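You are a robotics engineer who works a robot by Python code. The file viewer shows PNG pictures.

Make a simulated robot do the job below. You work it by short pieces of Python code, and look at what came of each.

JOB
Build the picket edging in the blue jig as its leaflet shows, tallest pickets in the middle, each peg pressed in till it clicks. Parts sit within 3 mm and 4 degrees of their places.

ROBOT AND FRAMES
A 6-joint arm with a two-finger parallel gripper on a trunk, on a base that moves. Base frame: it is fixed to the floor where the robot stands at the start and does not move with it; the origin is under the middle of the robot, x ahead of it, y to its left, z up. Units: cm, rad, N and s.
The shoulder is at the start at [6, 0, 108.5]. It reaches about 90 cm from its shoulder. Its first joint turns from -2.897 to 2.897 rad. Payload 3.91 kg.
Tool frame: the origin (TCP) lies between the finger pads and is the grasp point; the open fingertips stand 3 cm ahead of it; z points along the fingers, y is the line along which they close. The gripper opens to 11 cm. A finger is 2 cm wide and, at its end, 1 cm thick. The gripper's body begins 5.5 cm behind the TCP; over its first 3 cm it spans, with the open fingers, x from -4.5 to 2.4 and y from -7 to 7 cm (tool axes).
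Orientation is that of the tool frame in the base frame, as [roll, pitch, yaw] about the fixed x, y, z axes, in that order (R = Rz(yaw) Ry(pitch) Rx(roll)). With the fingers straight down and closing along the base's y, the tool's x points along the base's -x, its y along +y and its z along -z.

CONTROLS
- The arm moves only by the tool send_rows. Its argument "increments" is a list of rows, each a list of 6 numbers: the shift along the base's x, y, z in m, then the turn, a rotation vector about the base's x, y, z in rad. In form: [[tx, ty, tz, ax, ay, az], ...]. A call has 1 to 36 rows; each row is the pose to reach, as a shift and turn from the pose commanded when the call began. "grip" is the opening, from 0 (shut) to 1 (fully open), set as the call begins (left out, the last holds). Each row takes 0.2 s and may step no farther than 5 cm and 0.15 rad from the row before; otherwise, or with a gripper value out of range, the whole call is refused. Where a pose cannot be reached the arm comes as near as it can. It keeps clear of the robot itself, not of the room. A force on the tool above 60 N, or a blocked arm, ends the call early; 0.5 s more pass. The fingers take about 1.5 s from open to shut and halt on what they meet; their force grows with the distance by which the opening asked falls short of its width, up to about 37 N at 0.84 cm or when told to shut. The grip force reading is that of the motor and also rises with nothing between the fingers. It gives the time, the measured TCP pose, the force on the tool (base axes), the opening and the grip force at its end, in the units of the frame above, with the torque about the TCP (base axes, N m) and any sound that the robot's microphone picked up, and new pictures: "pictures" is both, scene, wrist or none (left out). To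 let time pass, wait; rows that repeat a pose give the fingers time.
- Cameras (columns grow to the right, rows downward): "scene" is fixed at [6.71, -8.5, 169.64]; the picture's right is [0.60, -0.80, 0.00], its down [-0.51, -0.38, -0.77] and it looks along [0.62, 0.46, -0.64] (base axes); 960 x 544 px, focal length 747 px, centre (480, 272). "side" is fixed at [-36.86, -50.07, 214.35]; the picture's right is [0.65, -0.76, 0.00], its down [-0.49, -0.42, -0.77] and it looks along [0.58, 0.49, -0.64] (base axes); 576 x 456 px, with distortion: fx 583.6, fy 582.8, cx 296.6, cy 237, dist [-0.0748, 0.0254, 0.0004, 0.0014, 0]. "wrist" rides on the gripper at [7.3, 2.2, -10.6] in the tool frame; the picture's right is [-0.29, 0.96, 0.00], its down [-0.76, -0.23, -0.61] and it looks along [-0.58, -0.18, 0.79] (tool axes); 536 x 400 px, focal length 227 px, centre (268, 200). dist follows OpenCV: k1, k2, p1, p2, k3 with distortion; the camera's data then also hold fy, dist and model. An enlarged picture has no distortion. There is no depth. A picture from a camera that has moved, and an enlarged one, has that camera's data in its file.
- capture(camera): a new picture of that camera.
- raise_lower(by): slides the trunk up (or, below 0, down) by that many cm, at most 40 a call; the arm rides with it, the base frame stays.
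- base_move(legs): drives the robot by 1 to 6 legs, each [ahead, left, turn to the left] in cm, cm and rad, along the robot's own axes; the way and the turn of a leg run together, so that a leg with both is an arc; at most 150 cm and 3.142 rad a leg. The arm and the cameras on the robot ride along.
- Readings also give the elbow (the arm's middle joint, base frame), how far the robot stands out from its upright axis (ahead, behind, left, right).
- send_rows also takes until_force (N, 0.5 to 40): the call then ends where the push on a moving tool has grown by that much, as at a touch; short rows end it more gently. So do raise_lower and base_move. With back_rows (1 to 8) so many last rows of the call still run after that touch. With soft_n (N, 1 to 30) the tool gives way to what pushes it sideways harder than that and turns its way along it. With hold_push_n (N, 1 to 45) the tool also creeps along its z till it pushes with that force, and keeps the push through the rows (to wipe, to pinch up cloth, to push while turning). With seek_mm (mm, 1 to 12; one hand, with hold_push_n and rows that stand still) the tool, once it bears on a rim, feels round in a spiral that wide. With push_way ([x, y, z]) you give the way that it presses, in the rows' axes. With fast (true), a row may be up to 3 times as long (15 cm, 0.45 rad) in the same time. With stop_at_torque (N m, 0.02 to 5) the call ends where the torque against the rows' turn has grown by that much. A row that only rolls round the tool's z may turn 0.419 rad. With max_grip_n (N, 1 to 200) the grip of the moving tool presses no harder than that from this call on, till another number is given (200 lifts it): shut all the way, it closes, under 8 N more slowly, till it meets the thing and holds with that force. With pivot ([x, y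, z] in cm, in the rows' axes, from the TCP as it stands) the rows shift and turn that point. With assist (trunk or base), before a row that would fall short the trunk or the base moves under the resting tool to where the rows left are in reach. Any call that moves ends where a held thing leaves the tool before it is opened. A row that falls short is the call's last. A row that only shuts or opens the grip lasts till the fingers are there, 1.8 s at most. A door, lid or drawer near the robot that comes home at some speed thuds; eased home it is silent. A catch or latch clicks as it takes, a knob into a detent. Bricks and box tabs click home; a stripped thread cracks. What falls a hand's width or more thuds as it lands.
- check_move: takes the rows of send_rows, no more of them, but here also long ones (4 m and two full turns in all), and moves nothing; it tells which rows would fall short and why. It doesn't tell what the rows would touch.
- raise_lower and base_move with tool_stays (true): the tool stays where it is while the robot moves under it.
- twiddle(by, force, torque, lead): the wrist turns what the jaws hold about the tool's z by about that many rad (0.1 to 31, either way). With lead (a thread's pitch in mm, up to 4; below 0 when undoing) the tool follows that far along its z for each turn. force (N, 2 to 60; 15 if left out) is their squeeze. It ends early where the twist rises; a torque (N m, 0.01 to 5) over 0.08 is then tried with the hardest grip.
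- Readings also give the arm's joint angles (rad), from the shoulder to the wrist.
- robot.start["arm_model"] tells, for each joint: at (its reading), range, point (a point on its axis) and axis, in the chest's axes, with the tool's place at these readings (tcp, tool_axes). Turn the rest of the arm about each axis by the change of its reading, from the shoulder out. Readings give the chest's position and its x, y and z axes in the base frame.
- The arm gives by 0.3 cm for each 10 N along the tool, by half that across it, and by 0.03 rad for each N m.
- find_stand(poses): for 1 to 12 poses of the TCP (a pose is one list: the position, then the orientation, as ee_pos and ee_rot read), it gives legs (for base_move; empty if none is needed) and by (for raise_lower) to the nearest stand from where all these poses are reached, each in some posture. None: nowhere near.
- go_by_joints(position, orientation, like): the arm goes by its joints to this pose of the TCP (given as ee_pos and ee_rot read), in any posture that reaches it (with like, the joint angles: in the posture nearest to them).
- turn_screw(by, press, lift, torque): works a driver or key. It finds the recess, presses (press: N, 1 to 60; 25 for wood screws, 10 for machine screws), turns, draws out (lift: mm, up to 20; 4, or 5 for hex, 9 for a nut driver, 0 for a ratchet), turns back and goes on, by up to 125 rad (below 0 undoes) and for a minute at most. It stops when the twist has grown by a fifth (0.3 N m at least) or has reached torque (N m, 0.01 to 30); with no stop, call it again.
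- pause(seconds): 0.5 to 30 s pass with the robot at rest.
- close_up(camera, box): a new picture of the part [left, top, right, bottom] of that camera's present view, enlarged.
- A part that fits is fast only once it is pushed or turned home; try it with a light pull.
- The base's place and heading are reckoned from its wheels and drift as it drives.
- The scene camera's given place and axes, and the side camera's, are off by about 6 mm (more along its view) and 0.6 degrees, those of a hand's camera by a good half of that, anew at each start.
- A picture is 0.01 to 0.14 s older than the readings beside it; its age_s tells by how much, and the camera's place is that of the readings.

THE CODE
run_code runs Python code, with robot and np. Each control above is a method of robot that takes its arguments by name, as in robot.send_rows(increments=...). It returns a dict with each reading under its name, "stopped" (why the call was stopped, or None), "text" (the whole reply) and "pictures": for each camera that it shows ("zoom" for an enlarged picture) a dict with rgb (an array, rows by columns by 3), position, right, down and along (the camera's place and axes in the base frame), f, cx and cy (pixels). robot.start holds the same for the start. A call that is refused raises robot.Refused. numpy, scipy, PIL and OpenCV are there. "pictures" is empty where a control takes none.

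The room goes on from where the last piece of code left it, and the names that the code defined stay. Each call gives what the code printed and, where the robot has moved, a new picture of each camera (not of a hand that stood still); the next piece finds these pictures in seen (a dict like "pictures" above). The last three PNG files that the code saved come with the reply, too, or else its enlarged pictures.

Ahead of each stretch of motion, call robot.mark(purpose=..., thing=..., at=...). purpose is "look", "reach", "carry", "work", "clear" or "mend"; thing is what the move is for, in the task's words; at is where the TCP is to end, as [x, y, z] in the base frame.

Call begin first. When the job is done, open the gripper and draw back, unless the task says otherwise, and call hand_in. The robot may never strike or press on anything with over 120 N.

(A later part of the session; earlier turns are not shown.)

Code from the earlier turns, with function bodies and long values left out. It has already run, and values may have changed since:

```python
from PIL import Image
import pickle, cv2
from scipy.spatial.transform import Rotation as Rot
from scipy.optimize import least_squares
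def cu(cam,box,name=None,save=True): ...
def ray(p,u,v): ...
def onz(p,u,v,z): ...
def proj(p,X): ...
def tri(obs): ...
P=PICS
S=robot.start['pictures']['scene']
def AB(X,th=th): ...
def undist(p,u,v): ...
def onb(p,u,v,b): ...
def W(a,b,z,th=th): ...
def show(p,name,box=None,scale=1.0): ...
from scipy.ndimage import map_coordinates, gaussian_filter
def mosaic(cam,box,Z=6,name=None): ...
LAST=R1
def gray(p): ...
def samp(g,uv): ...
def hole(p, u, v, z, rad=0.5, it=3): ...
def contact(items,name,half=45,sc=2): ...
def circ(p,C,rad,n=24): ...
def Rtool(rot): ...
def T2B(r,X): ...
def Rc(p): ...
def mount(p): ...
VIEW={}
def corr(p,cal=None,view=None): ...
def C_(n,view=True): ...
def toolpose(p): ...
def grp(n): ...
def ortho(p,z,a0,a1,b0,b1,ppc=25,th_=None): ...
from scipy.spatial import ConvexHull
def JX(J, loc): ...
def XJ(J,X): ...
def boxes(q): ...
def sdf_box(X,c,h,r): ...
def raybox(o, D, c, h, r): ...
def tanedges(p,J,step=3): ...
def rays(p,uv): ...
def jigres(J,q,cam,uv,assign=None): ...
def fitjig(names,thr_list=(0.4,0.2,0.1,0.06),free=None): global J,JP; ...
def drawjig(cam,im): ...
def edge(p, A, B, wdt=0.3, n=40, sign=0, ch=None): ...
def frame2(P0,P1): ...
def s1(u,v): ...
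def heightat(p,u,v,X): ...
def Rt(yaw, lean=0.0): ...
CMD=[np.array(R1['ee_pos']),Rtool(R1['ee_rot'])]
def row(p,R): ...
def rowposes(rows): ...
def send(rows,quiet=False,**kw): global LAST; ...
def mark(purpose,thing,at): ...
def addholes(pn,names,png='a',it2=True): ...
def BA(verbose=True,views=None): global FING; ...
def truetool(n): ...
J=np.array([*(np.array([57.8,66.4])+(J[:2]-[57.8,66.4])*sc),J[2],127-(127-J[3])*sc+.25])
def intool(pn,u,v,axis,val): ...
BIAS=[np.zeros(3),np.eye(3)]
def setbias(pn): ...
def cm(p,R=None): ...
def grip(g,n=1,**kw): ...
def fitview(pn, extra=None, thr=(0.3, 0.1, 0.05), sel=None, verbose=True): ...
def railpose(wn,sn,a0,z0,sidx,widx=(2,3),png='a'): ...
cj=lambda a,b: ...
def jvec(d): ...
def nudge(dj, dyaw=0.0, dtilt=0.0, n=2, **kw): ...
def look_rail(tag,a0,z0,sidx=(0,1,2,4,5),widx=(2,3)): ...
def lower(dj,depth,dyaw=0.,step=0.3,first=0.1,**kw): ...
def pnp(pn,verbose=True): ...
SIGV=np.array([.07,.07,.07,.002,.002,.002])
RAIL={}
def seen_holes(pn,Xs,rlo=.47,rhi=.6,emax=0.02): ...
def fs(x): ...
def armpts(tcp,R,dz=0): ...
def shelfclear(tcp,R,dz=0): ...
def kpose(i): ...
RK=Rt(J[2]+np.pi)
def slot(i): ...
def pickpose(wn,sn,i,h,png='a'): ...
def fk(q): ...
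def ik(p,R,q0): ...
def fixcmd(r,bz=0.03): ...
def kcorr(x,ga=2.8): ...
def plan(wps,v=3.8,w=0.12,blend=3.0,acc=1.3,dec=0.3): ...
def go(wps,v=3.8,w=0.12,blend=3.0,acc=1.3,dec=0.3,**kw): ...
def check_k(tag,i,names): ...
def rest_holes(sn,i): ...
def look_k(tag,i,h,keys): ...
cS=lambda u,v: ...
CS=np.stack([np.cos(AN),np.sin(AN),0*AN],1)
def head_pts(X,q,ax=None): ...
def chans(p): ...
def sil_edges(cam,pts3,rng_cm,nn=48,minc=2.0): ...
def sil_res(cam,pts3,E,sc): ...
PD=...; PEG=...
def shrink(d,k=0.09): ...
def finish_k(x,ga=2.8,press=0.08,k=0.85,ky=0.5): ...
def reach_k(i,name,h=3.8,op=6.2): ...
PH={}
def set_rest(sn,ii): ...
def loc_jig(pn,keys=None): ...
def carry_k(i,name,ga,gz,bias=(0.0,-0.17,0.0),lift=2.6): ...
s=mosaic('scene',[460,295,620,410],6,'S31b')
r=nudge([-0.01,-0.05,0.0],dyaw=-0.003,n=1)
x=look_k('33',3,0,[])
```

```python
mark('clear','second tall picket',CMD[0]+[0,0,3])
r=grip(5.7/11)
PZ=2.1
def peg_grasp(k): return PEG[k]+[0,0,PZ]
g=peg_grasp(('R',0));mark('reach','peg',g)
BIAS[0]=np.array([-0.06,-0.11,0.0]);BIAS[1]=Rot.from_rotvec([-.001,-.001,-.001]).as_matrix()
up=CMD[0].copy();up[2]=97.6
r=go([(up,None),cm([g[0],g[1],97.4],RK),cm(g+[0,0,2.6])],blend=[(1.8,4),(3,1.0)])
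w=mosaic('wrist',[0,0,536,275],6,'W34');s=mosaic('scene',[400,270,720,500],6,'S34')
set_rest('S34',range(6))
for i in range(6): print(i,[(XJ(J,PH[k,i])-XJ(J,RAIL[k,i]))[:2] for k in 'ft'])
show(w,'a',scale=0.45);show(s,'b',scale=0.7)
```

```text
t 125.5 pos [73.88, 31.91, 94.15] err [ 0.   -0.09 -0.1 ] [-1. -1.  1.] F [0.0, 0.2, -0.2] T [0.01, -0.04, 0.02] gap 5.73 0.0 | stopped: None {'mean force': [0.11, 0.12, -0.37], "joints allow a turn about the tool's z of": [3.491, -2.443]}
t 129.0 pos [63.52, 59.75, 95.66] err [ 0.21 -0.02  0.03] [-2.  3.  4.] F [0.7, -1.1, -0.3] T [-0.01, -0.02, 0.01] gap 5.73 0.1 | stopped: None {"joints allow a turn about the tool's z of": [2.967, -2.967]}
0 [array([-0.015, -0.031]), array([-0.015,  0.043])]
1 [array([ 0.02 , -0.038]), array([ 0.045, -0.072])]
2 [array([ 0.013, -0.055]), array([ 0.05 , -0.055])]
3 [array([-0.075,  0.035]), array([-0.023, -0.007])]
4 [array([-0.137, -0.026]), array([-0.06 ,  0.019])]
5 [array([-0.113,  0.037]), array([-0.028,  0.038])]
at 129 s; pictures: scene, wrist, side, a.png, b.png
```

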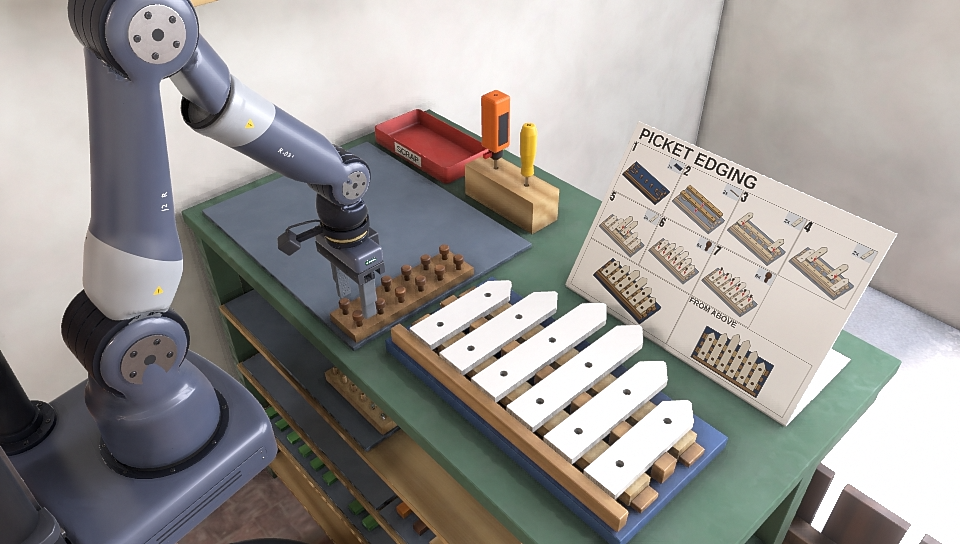

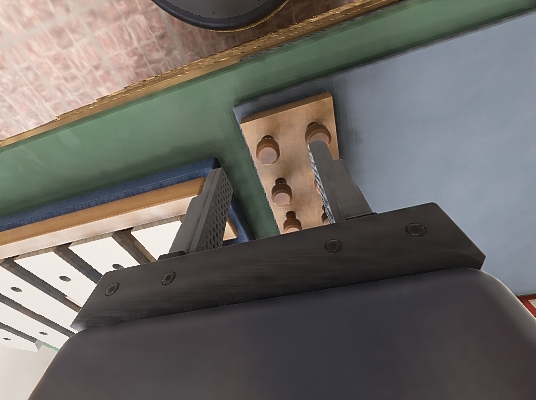

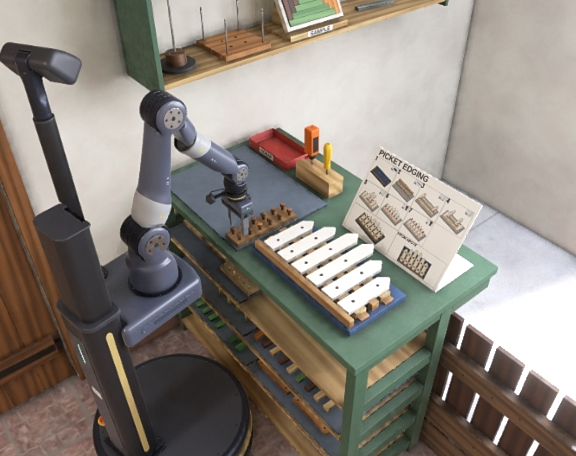

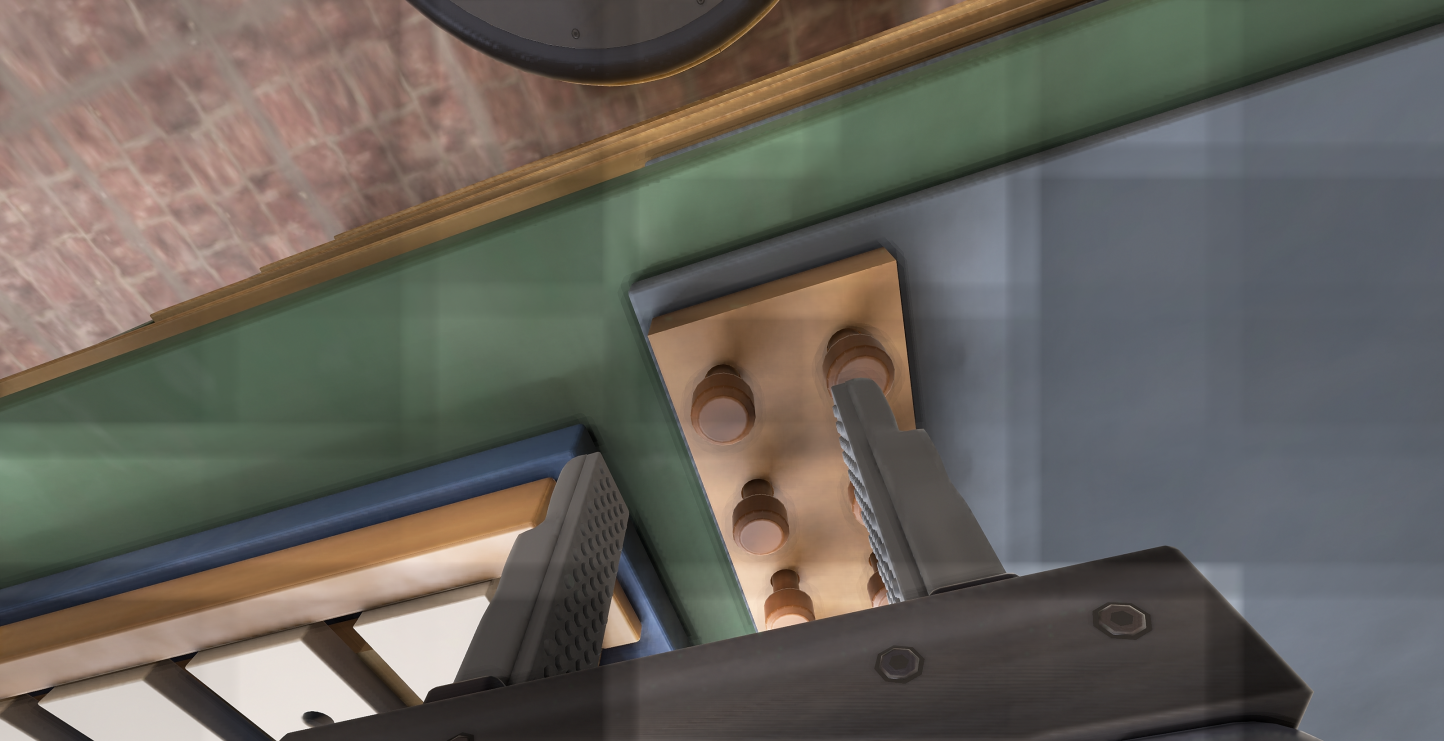

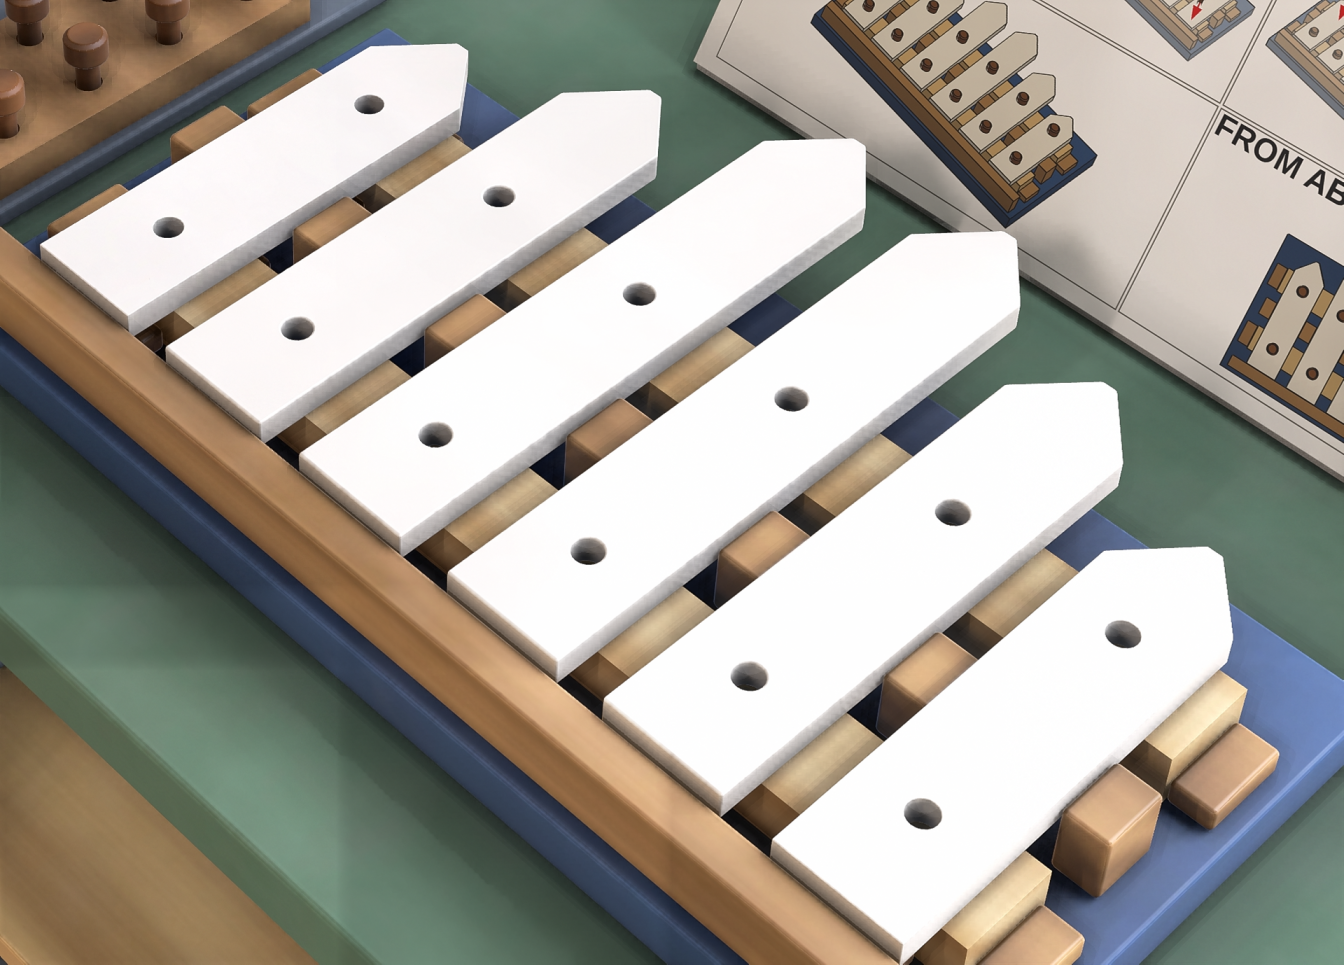

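```python
def fit_pegview(pn,keys,png='a'):
    chans(P[pn]);v=np.zeros(6)
    # coarse: score a grid of shifts by edge strength along the outlines
    I=np.stack([np.log(8+c) for c in P[pn]['c']],-1);I=gaussian_filter(I,(1.5,1.5,0));Gm=np.sqrt((np.gradient(I,axis=0)**2+np.gradient(I,axis=1)**2).sum(-1));Gm=np.minimum(Gm,np.percentile(Gm,98))
    best=None
    for dx in np.arange(-.33,.331,.03):
        for dy in np.arange(-.27,.271,.03):
            vv=np.array([dx,dy,0.05,0,0,0]);cam=corr(P[pn],view=vv);sc=0
            for k in keys:
                uv=proj(cam,head_pts(PEG[k],PD));sc+=samp(Gm,uv[ConvexHull(uv).vertices]).mean()
            if best is None or sc>best[0]: best=(sc,vv)
    v=best[1]
    for rng in (0.12,0.07,0.05):
        cam=corr(P[pn],view=v);data=[(k,*sil_edges(cam,head_pts(PEG[k],PD),rng)) for k in keys]
        def f(x):
            cam=corr(P[pn],view=x);return np.concatenate([sil_res(cam,head_pts(PEG[k],PD),E,sc)/0.02 for k,E,sc in data if len(E)]+[x/SIGV])
        res=least_squares(f,v,loss='cauchy',x_scale=SIGV);v=res.x
    VIEW[pn]=v;o,R=truetool(pn);c=R.T@(PEG[keys[0]]-o)
    print(pn,'view',v[:3],'med',(np.median(abs(res.fun[:-6]))*.02).round(3),'peg in tool',c);setbias(pn)
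    if png:
        cam=C_(pn);contact([(cam,proj(cam,PEG[k]-[0,0,.5]),proj(cam,head_pts(PEG[k],PD)[::3]),str(k)) for k in keys],png,half=140,sc=0.7)
    return c
c=fit_pegview('W34',[('R',0),('R',1)])
o,R=truetool('W34');d=XJ(J,g)-XJ(J,o);print(d)
dd=np.array([shrink(d[0],0.05),shrink(d[1],0.05),0])
assert np.linalg.norm(d[:2])<0.5
zs=[0.15,0.45,0.85,1.3,1.75,2.15,2.45,2.6];zs=np.array(zs)*(-d[2])/2.6
r=send([[*(jvec(dd-[0,0,z])/100),0,0,0] for z in zs],grip=2.6/11)
w=mosaic('wrist',[180,90,400,260],6,'W35');c=fit_pegview('W35',[('R',0),('R',1)],png='b');show(w,'c',scale=0.7)
```

```text
W34 view [-0.114 -0.112  0.122] med 0.009 peg in tool [0.052 0.027 4.798]
bias [-0.004 -0.149  0.098] [-0.337  1.194  2.809]
[-0.063  0.028 -2.698]
t 130.8 pos [63.28, 59.71, 92.88] err [-0.02 -0.07 -0.05] [-4.  4.  4.] F [0.1, 0.0, 0.6] T [0.04, 0.01, 0.01] gap 2.62 0.1 | stopped: None {"joints allow a turn about the tool's z of": [2.967, -2.967]}
W35 view [-0.132 -0.061 -0.046] med 0.012 peg in tool [-0.037  0.138  2.023]
bias [-0.1   -0.246  0.021] [-1.535  3.763  1.235]
at 131 s; pictures: scene, wrist, side, a.png, b.png, c.png
```

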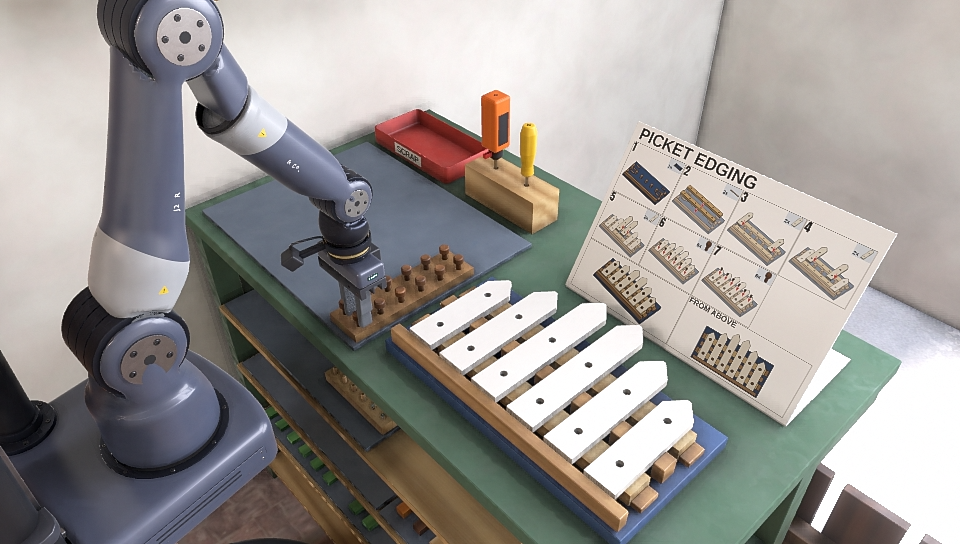

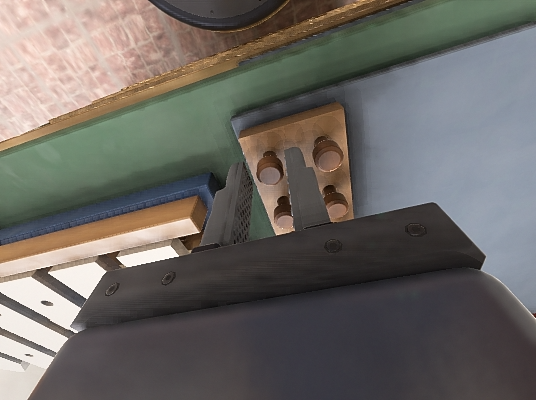

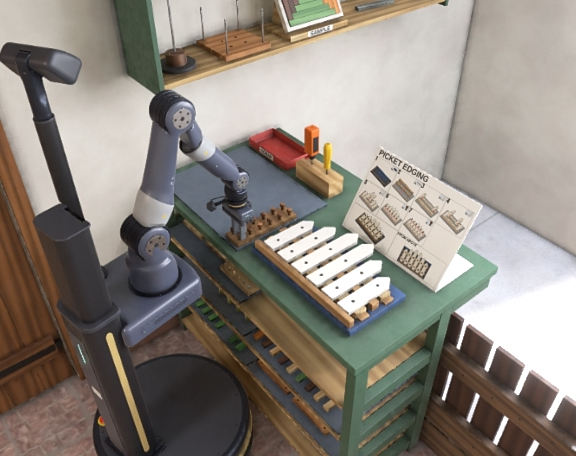

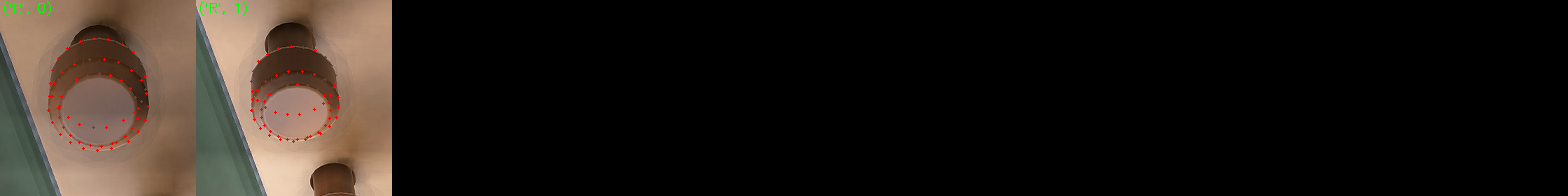

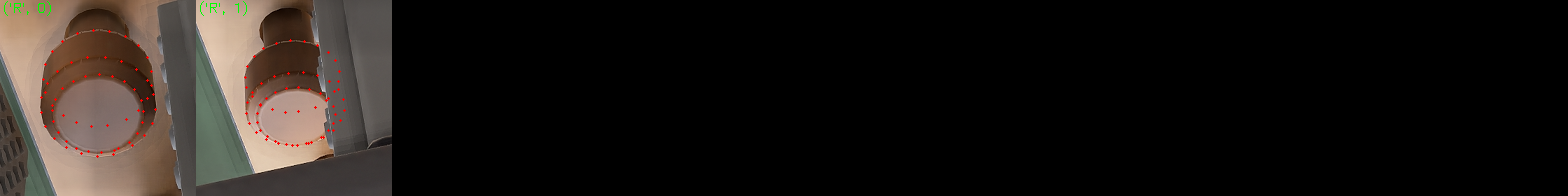

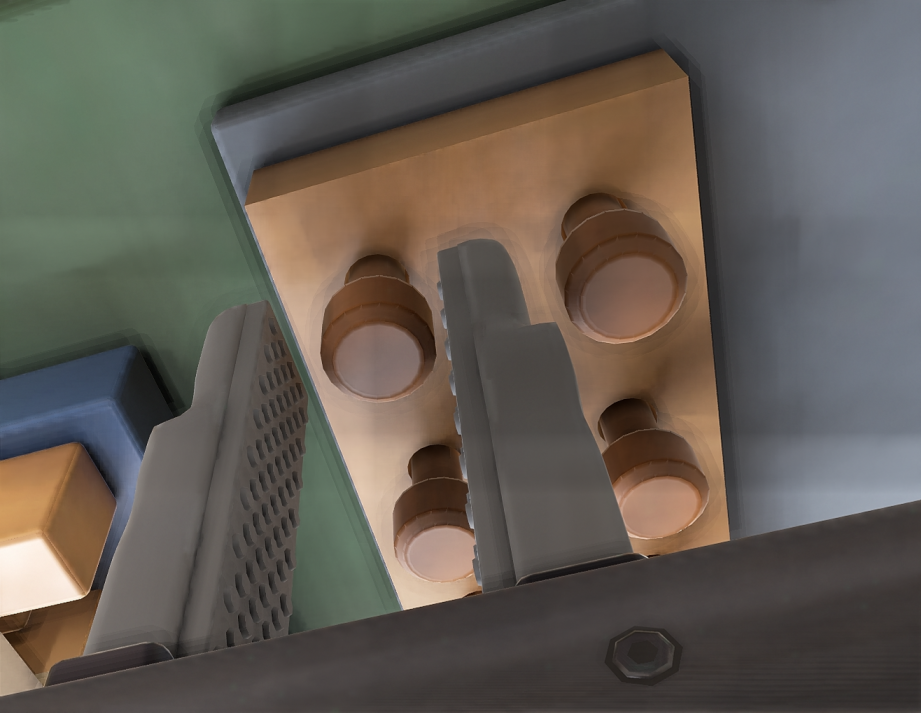

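```python
d=jvec([0,0.08,0.1])/100
r=send([[*d,0,0,0]]*3,grip=0.0)
w=mosaic('wrist',[220,120,330,200],6,'W36');show(w,'c')
assert 1.5<r['finger_gap']<1.95
PL=2.75
def carry_p(key,name,cz=2.12,cx=0.0,bias=(0.0,-0.22,0.03),clear=0.45):
    tg=PH[key]+jvec([cx,0,cz+1.1]);mark('carry',name,tg)
    BIAS[0]=np.array(bias);BIAS[1]=Rot.from_rotvec([.000,0,-.002]).as_matrix()
    up=CMD[0].copy();up[2]=100.0
    return go([(up,None),cm([tg[0],tg[1],100.4],RK),cm(tg+[0,0,PL+clear])],blend=[(3.6,4.0),(4.0,1.2)])
r=carry_p(('f',5),'peg for the foot row',cz=2.12,cx=0.0,clear=0.6)
w=mosaic('wrist',[0,0,536,260],6,'W37');uv=proj(corr(dict(S,cam='scene')),PH['f',5]);s=mosaic('scene',[uv[0]-80,uv[1]-55,uv[0]+80,uv[1]+35],6,'S37')
show(w,'a',[1100,600,2200,1400]);show(s,'b')
```

```text
t 131.5 pos [63.27, 59.75, 93.04] err [-0.04 -0.1   0.01] [-4.  4.  4.] F [-0.5, 0.1, 0.3] T [0.0, -0.02, -0.01] gap 1.65 37.1 | stopped: None {'mean force': [-0.05, 0.31, 0.0], "joints allow a turn about the tool's z of": [2.967, -2.967]}
t 134.3 pos [68.28, 47.26, 98.33] err [-0.04  0.03  0.05] [-4.  1.  2.] F [0.6, 0.3, 0.4] T [0.01, -0.03, 0.01] gap 1.65 37.2 | stopped: None {"joints allow a turn about the tool's z of": [3.142, -2.618]}
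at 134 s; pictures: scene, wrist, side, c.png, a.png, b.png
```

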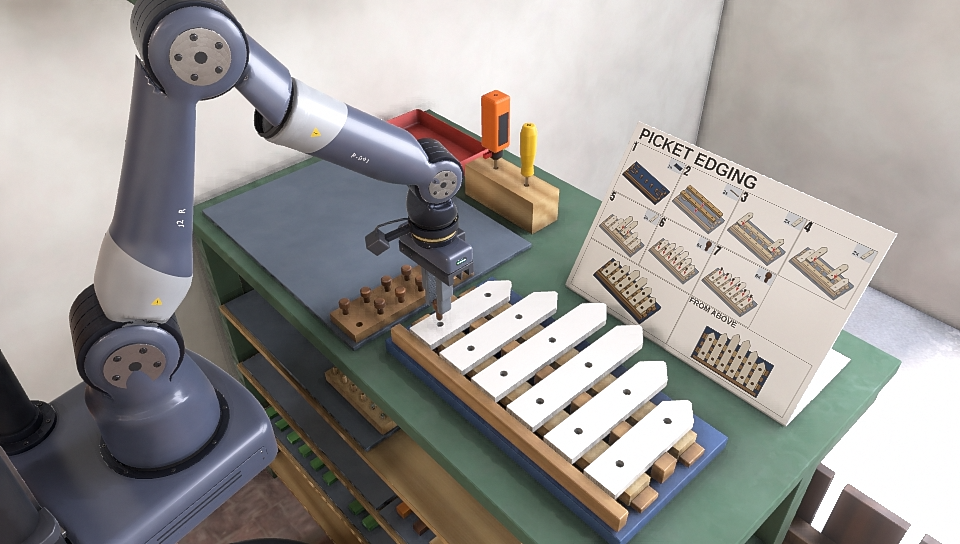

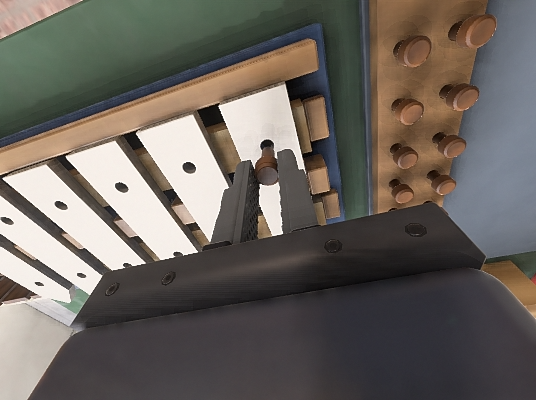

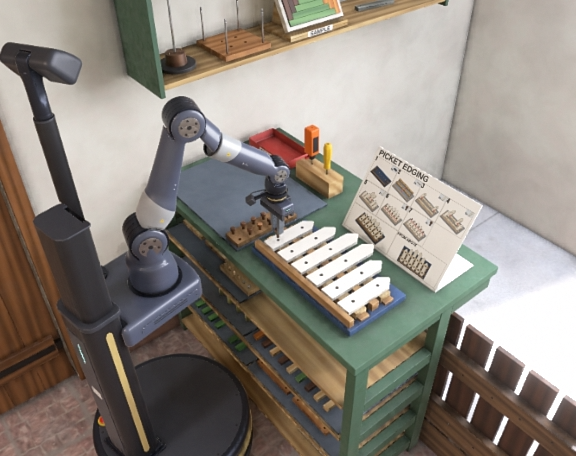

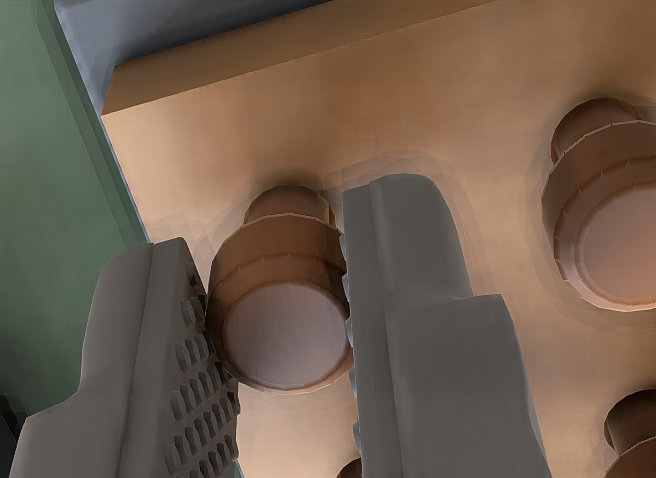

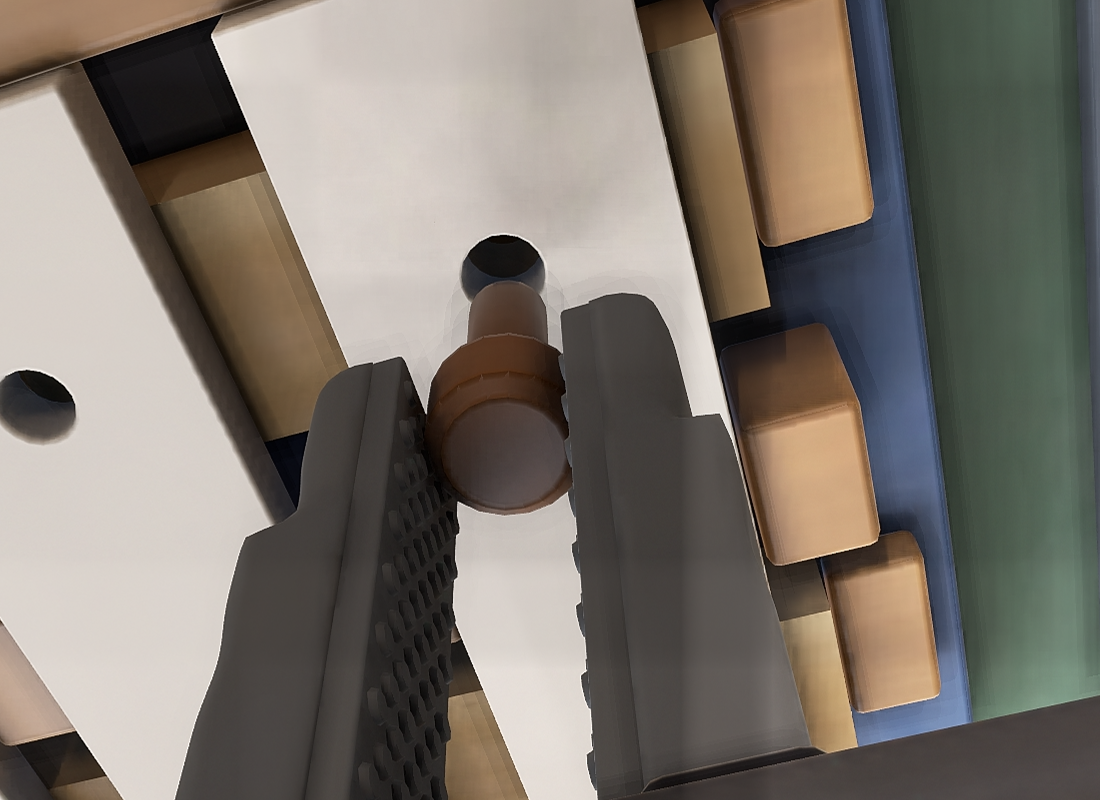

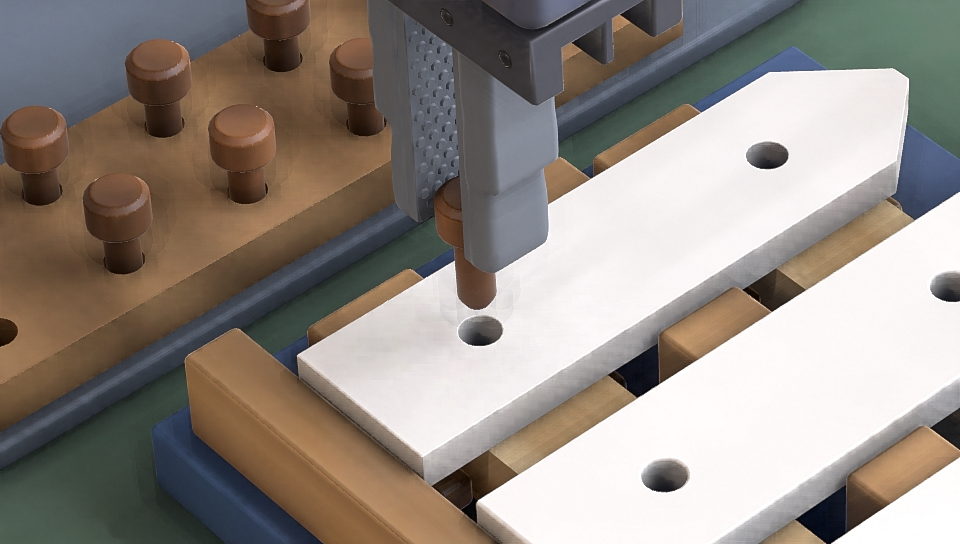

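```python
SH_=dict(L=2.4,rs=0.495,rt=0.33,ct=0.2)
def peg_model(x,q):
    # x: tip xyz (world), tilt of the axis (dx/dz, dy/dz)
    ax=np.array([x[3],x[4],1.]);ax/=np.linalg.norm(ax);e1=np.cross([0,1.,0],ax);e1/=np.linalg.norm(e1);M=np.stack([e1,np.cross(ax,e1),ax],1)
    sh=np.vstack([q['rt']*CS,q['rs']*CS+[0,0,q['ct']],q['rs']*CS+[0,0,q['L']]])@M.T+x[:3]
    return head_pts(x[:3]+ax*(q['L']+PD['h']),PD,M),sh
def brown_edges(cam,X,rad=3.0,white=135):
    uv=proj(cam,X);sc=cam['f']/((X-cam['position'])@cam['along']);h=int(rad*sc)
    x0,y0=max(0,int(uv[0])-h),max(0,int(uv[1])-h)
    im=gaussian_filter(cam['rgb'][y0:y0+2*h,x0:x0+2*h].astype(np.float32),(0.7,0.7,0));Lm=im.mean(2)
    br=((im[...,0]-im[...,1])/(im[...,0]+im[...,1]+6)>0.13).astype(np.uint8);br=cv2.morphologyEx(br,cv2.MORPH_OPEN,np.ones((3,3),np.uint8))
    cs,_=cv2.findContours(br,cv2.RETR_EXTERNAL,cv2.CHAIN_APPROX_NONE)
    pt=np.vstack([c[:,0] for c in cs if len(c)>30])[::2]
    gb=gaussian_filter(br.astype(np.float32),2);gy,gx=np.gradient(gb);n=-np.stack([gx[pt[:,1],pt[:,0]],gy[pt[:,1],pt[:,0]]],1);n/=np.linalg.norm(n,axis=1)[:,None]+1e-9
    ts=np.linspace(-4,6,41);U=pt[:,None]+.5+ts[None,:,None]*n[:,None];pr=samp(Lm,U)
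    oc=np.stack([samp(im[...,k],U[:,-1]) for k in range(3)],1)
    ok=(oc.mean(1)>white)&(abs(oc[:,0]-oc[:,2])<0.14*oc.mean(1))&(oc.mean(1)>0.72*np.percentile(Lm,90))
    d=np.gradient(pr,axis=1);wt=np.maximum(d-0.5*d.max(1,keepdims=True),0);t=(wt*ts).sum(1)/(wt.sum(1)+1e-9)
    return (pt+.5+t[:,None]*n+[x0,y0])[ok],sc
def peg_res(cam,x,q,E,sc):
    hd,sh=peg_model(x,q);return np.minimum(sil_res(cam,hd,E,sc),sil_res(cam,sh,E,sc))
def fit_peg(pns,key,h0,shape=False,png='a',thr=(0.5,0.2,0.08,0.05)):
    global SH_
    x=np.array([*(PH[key]+[0,0,h0]),0,0]);cams=[C_(n) for n in pns]
    D=[(c,*brown_edges(c,x[:3]+[0,0,1.6])) for c in cams];q=dict(SH_)
    for t in thr:
        DD=[]
        for c,E,sc in D:
            m=abs(peg_res(c,x,q,E,sc))<t;DD.append((c,E[m],sc))
        def f(y):
            qq=dict(zip(q,y[5:])) if shape else q
            return np.concatenate([peg_res(c,y,qq,E,sc)/max(t/3,0.03) for c,E,sc in DD if len(E)]+[y[3:5]/0.05])
        res=least_squares(f,np.concatenate([x,list(q.values()) if shape else []]),loss='cauchy',x_scale=0.05);x=res.x[:5]
        if shape: q=dict(zip(q,res.x[5:]))
    if shape: SH_=q;print(q)
    off=XJ(J,x[:3])-XJ(J,PH[key]);tl=XJ(J,np.array([x[3],x[4],0])+JX(J,[0,0,0]))[:2]
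    print('peg tip off hole',off,'lean mrad',tl*1000,'n',[len(d[1]) for d in DD],'med',(np.median(abs(res.fun))*0.03).round(4))
    if png:
        ims=[]
        for c,E,sc in DD:
            uv=proj(c,x[:3]+[0,0,1.4]);h=int(2.6*sc);k=420/(2*h);im=cv2.resize(cv2.getRectSubPix(c['rgb'],(2*h,2*h),(float(int(uv[0]))-.5,float(int(uv[1]))-.5)),(420,420),interpolation=cv2.INTER_CUBIC);o=uv.astype(int)-h
            for pts in peg_model(x,q):
                u=proj(c,pts);u=(u[ConvexHull(u).vertices]-o)*k;cv2.polylines(im,[(u*8).astype(np.int32)],True,(0,255,0),1,cv2.LINE_AA,3)
            for e in E[::3]: cv2.circle(im,tuple(int(t) for t in (e-o)*k),1,(255,0,0),-1)
            for e in circ(c,PH[key],0.56): cv2.circle(im,tuple(int(t) for t in (e-o)*k),1,(0,200,255),-1)
            ims.append(im)
        Image.fromarray(np.hstack(ims)).save(png+'.png')
    return off,tl,x
def loc_jig(pn,keys=None,skip=()):
    ex=seen_holes(pn,[X for k,X in PH.items() if k not in skip and k not in DONE],0.52,0.64,0.015)
    print('holes',len(ex),end=' ');fitview(pn,extra=ex,thr=(0.25,0.08,0.04));setbias(pn)
DONE=[]
loc_jig('W37',skip=[('f',5)])
off,tl,xp=fit_peg(['W37','S37'],('f',5),1.0,shape=True)
o,R=truetool('W37');print('tip in tool',R.T@(xp[:3]-o))
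```

```text
holes 3 W37 view [-0.001 -0.186  0.062] [ 0.245 -1.578  0.13 ] n 997 [0, 0, 0, 0, 0, 0, 118, 685, 0, 0, 0, 0, 0, 0, 105, 89] med 0.001
bias [-0.022 -0.139  0.139] [-0.913 -1.64   0.834]
{'L': np.float64(2.650594251397875), 'rs': np.float64(0.4937315923594929), 'rt': np.float64(0.3172777343857423), 'ct': np.float64(0.2900372230403807)}
peg tip off hole [0.022 0.075 0.972] lean mrad [-24.849   4.076] n [60, 39] med 0.0023
tip in tool [-0.048  0.003  5.706]
at 134 s; pictures: a.png
```

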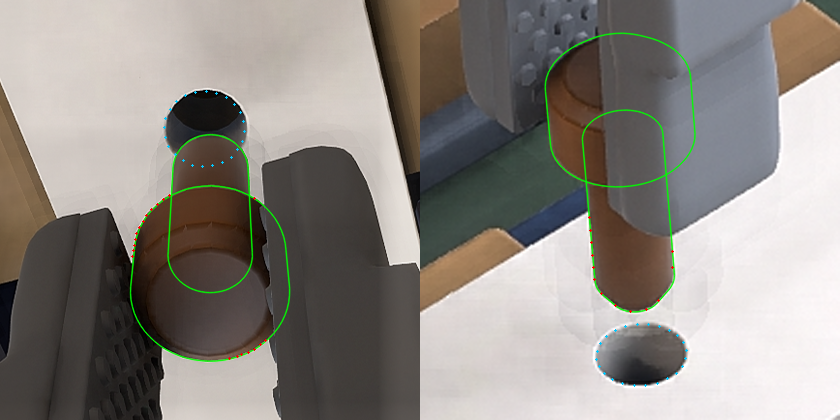

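```python
def brown_edges(cam,X,rad=3.0,white=120):
    uv=proj(cam,X);sc=cam['f']/((X-cam['position'])@cam['along']);h=int(rad*sc)
    x0,y0=max(0,int(uv[0])-h),max(0,int(uv[1])-h)
    im=gaussian_filter(cam['rgb'][y0:y0+2*h,x0:x0+2*h].astype(np.float32),(0.7,0.7,0));Lm=im.mean(2)
    ch=(im[...,0]-im[...,1])/(im[...,0]+im[...,1]+6)
    br=(ch>0.075).astype(np.uint8);br=cv2.morphologyEx(br,cv2.MORPH_OPEN,np.ones((3,3),np.uint8))
    cs,_=cv2.findContours(br,cv2.RETR_EXTERNAL,cv2.CHAIN_APPROX_NONE)
    pt=np.vstack([c[:,0] for c in cs if len(c)>30])[::2]
    gb=gaussian_filter(br.astype(np.float32),2);gy,gx=np.gradient(gb);n=-np.stack([gx[pt[:,1],pt[:,0]],gy[pt[:,1],pt[:,0]]],1);n/=np.linalg.norm(n,axis=1)[:,None]+1e-9
    ts=np.linspace(-4,5,37);U=pt[:,None]+.5+ts[None,:,None]*n[:,None];pr=samp(im[...,2],U);pc=samp(ch,U)
    oc=np.stack([samp(im[...,k],U[:,-1]) for k in range(3)],1)
    okw=(oc.mean(1)>white)&(abs(oc[:,0]-oc[:,2])<0.14*oc.mean(1))&(oc.mean(1)>0.72*np.percentile(Lm,90))
    d=np.gradient(pr,axis=1);wt=np.maximum(d-0.5*d.max(1,keepdims=True),0);t=(wt*ts).sum(1)/(wt.sum(1)+1e-9)
    E=(pt+.5+t[:,None]*n+[x0,y0])
    # against the dark hole: use the red channel
    pr=samp(im[...,0],U);d=-np.gradient(pr,axis=1);wt=np.maximum(d-0.5*d.max(1,keepdims=True),0);t=(wt*ts).sum(1)/(wt.sum(1)+1e-9)
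    E2=(pt+.5+t[:,None]*n+[x0,y0]);inh=np.linalg.norm(E2-proj(cam,X*[1,1,0]+[0,0,J[3]+3.4]),axis=1)<0.62*sc
    okd=inh&~okw&(pr[:,0]-pr[:,-1]>30)
    return np.vstack([E[okw],E2[okd]]),sc
off,tl,xp=fit_peg(['W37','S37'],('f',5),1.0,shape=True)
print('tip in tool',R.T@(xp[:3]-o))
```

```text
{'L': np.float64(2.6711384457911227), 'rs': np.float64(0.49577937331850525), 'rt': np.float64(0.30773157755923164), 'ct': np.float64(0.2986178149990262)}
peg tip off hole [0.028 0.086 0.952] lean mrad [-26.613  -0.349] n [151, 47] med 0.0024
tip in tool [-0.055  0.014  5.727]
at 134 s; pictures: a.png
```

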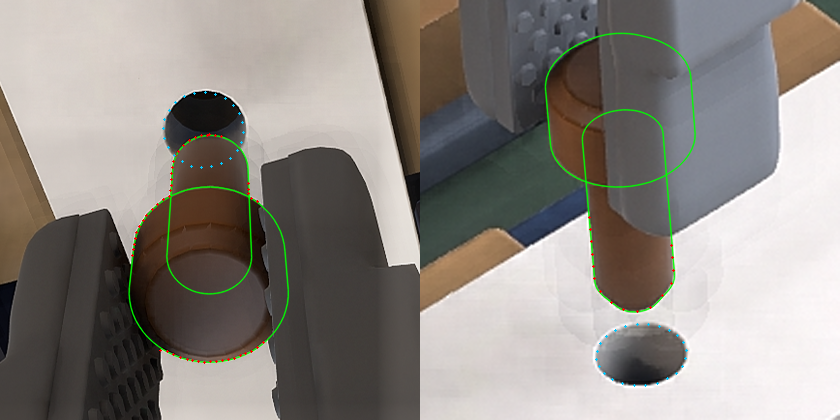

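```python
mark('work','peg for the foot row',CMD[0]-[0,0,off[2]+SH_['L']])
z0=LAST['ee_pos'][2];zc0=CMD[0][2]
r=lower([0.06,-0.06],off[2]+SH_['L']+0.3,until_force=8,step=0.3,first=0.15);print(r['text']);print('went down',z0-r['ee_pos'][2],'of',off[2]+SH_['L'])
w=mosaic('wrist',[220,120,330,200],6,'W38');uv=proj(corr(dict(S,cam='scene')),PH['f',5]);s=mosaic('scene',[uv[0]-80,uv[1]-55,uv[0]+80,uv[1]+35],6,'S38')
show(w,'a');show(s,'b',[280,150,680,450],2)
```

```text
t 137.4 pos [68.4, 47.07, 95.29] err [ 0.04 -0.09  0.94] [-4.  1.  2.] F [-0.5, 0.0, 0.0] T [-0.03, 0.07, -0.05] gap 1.65 37.0 | stopped: stopped in row 13: the force on the tool changed by as much as was asked; the commanded pose now lies on the row's line, as far along as the tool got {"joints allow a turn about the tool's z of": [3.142, -2.618], 'stopped in row 13': "the force on the tool changed by as much as was asked; the commanded pose now lies on the row's line, as far along as the tool got"}
time_s: 137.4
ee_pos: [68.4, 47.07, 95.29]
ee_rot: [-3.138, 0.0, 2.961]
contact_force: [-0.5, 0.0, 0.0]
torque: [-0.03, 0.07, -0.05]
finger_gap: 1.65
grasp_force: 37.0
joint angles: [0.419, 0.585, 0.0, 1.716, -0.005, 0.841, -0.246]
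elbow: [47.3, 56.94, 140.37]
joints allow a turn about the tool's z of: [3.142, -2.618]
trunk travel left (down, up): [-52.5, 6.5]
robot x, y, heading: [25.66, 64.37, -0.005]
stands out: [48.9, 29.6, 29.6, 29.6]
chest position: [25.51, 64.17, 108.5]
chest axes: [[0.9999, -0.0101, -0.0006], [0.0101, 0.9999, 0.0], [0.0006, 0.0, 1.0]]
stopped in row 13: the force on the tool changed by as much as was asked; the commanded pose now lies on the row's line, as far along as the tool got
went down 3.039999999999992 of 3.6233467031637407
at 137 s; pictures: scene, wrist, side, a.png, b.png
```

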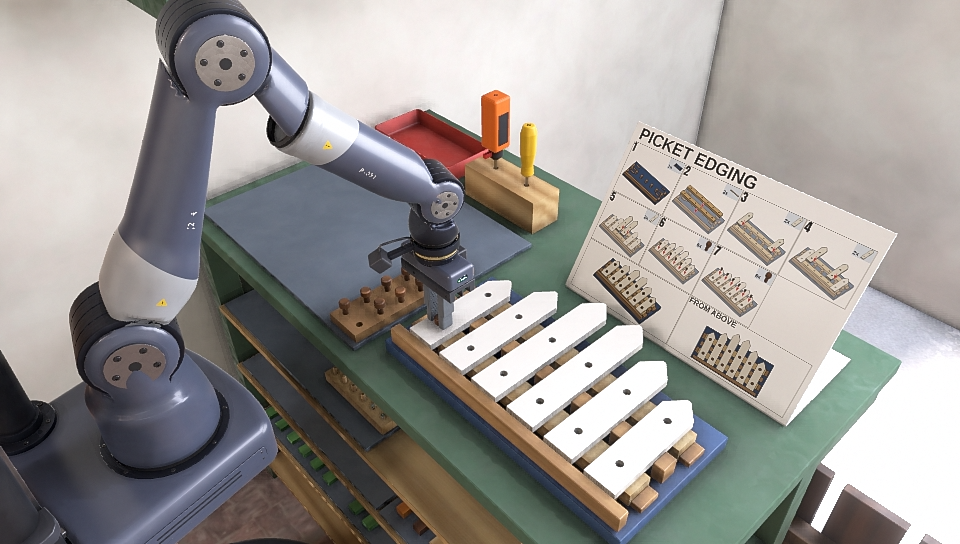

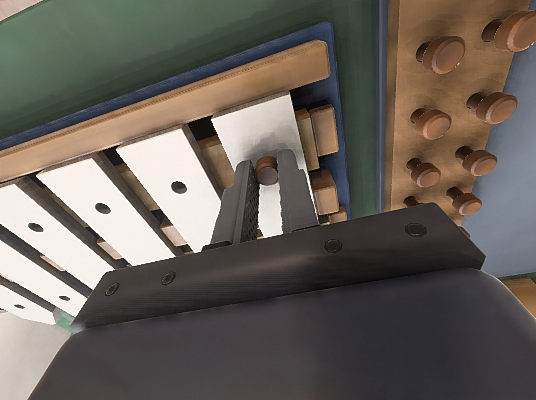

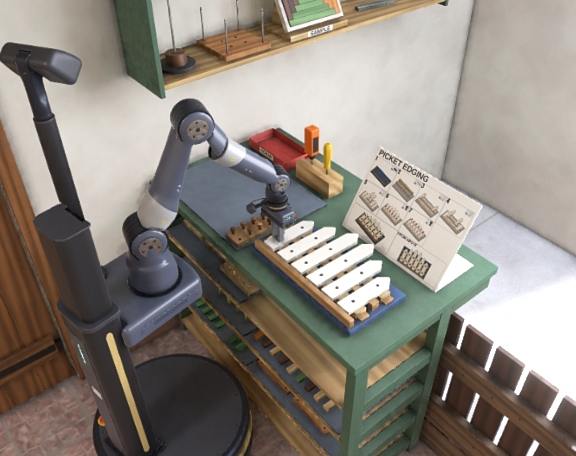

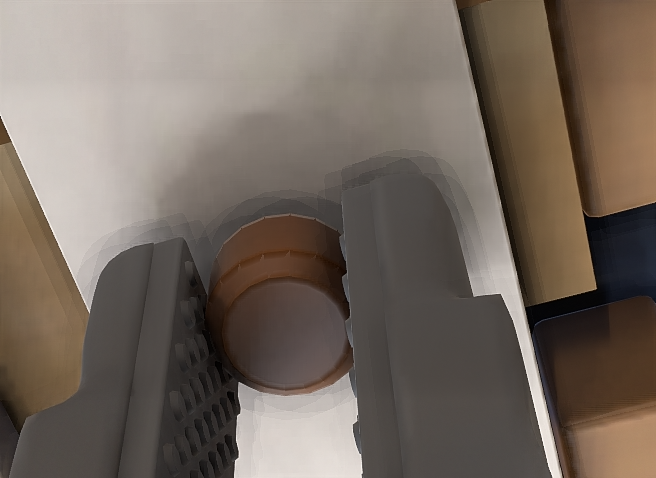

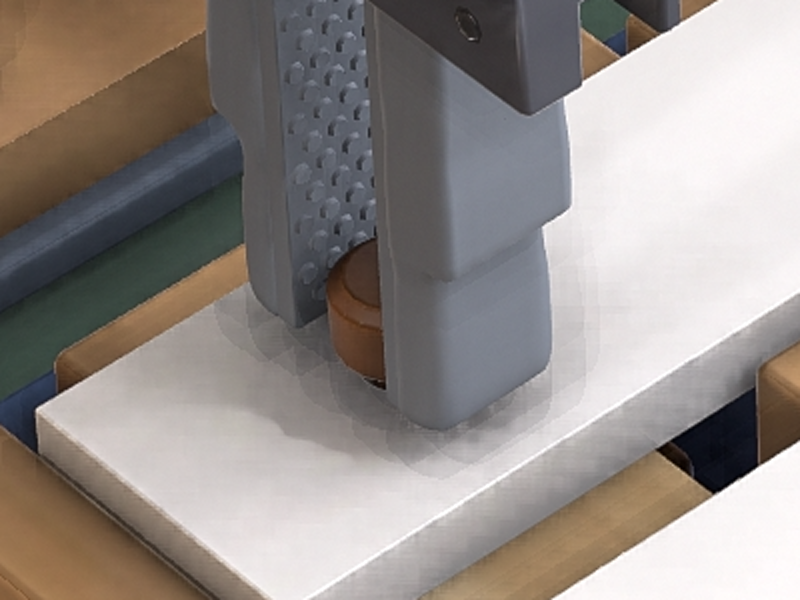

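```python
def sync_z(r,bz=0.08):
    if r['stopped']: CMD[0]=CMD[0].copy();CMD[0][2]=r['ee_pos'][2]-bz
sync_z(r)
r=lower([0,0],0.58+0.9,until_force=30,step=0.2,first=0.2);print(r['text']);sync_z(r)
w=mosaic('wrist',[0,0,536,260],6,'W39');s=mosaic('scene',[uv[0]-80,uv[1]-55,uv[0]+80,uv[1]+35],6,'S39')
show(w,'a',[1320,720,1980,1200]);show(s,'b',[280,150,680,450],2)
loc_jig('W39',skip=[('f',5)]);o,R=truetool('W39');print('tcp over hole',XJ(J,o)-XJ(J,PH['f',5]))
```

```text
t 139.3 pos [68.38, 47.14, 94.81] err [ 0.02 -0.02  1.08] [-3. -6.  4.] F [1.2, 1.4, 23.3] T [0.11, 0.01, -0.01] gap 1.66 37.4 | stopped: None {"joints allow a turn about the tool's z of": [3.142, -2.618], 'heard': 'snap'}
time_s: 139.3
ee_pos: [68.38, 47.14, 94.81]
ee_rot: [-3.14, 0.006, 2.963]
contact_force: [1.2, 1.4, 23.3]
torque: [0.11, 0.01, -0.01]
finger_gap: 1.66
grasp_force: 37.4
joint angles: [0.422, 0.597, 0.0, 1.721, 0.002, 0.817, -0.253]
elbow: [47.56, 56.53, 140.28]
joints allow a turn about the tool's z of: [3.142, -2.618]
trunk travel left (down, up): [-52.5, 6.5]
robot x, y, heading: [25.66, 64.37, -0.005]
stands out: [48.7, 29.6, 29.6, 29.6]
chest position: [25.32, 64.15, 108.58]
chest axes: [[0.9999, -0.01, 0.0002], [0.01, 0.9999, -0.0006], [-0.0002, 0.0006, 1.0]]
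heard: snap
holes 2 W39 view [-0.276 -0.139  0.123] [ 0.49  -0.215 -0.158] n 997 [0, 0, 0, 2, 0, 0, 103, 704, 0, 0, 0, 0, 0, 0, 156, 32] med 0.0005
bias [-0.037 -0.123  1.043] [-1.334 -8.242  1.471]
tcp over hole [0.006 0.029 3.037]
at 139 s; pictures: scene, wrist, side, a.png, b.png
```

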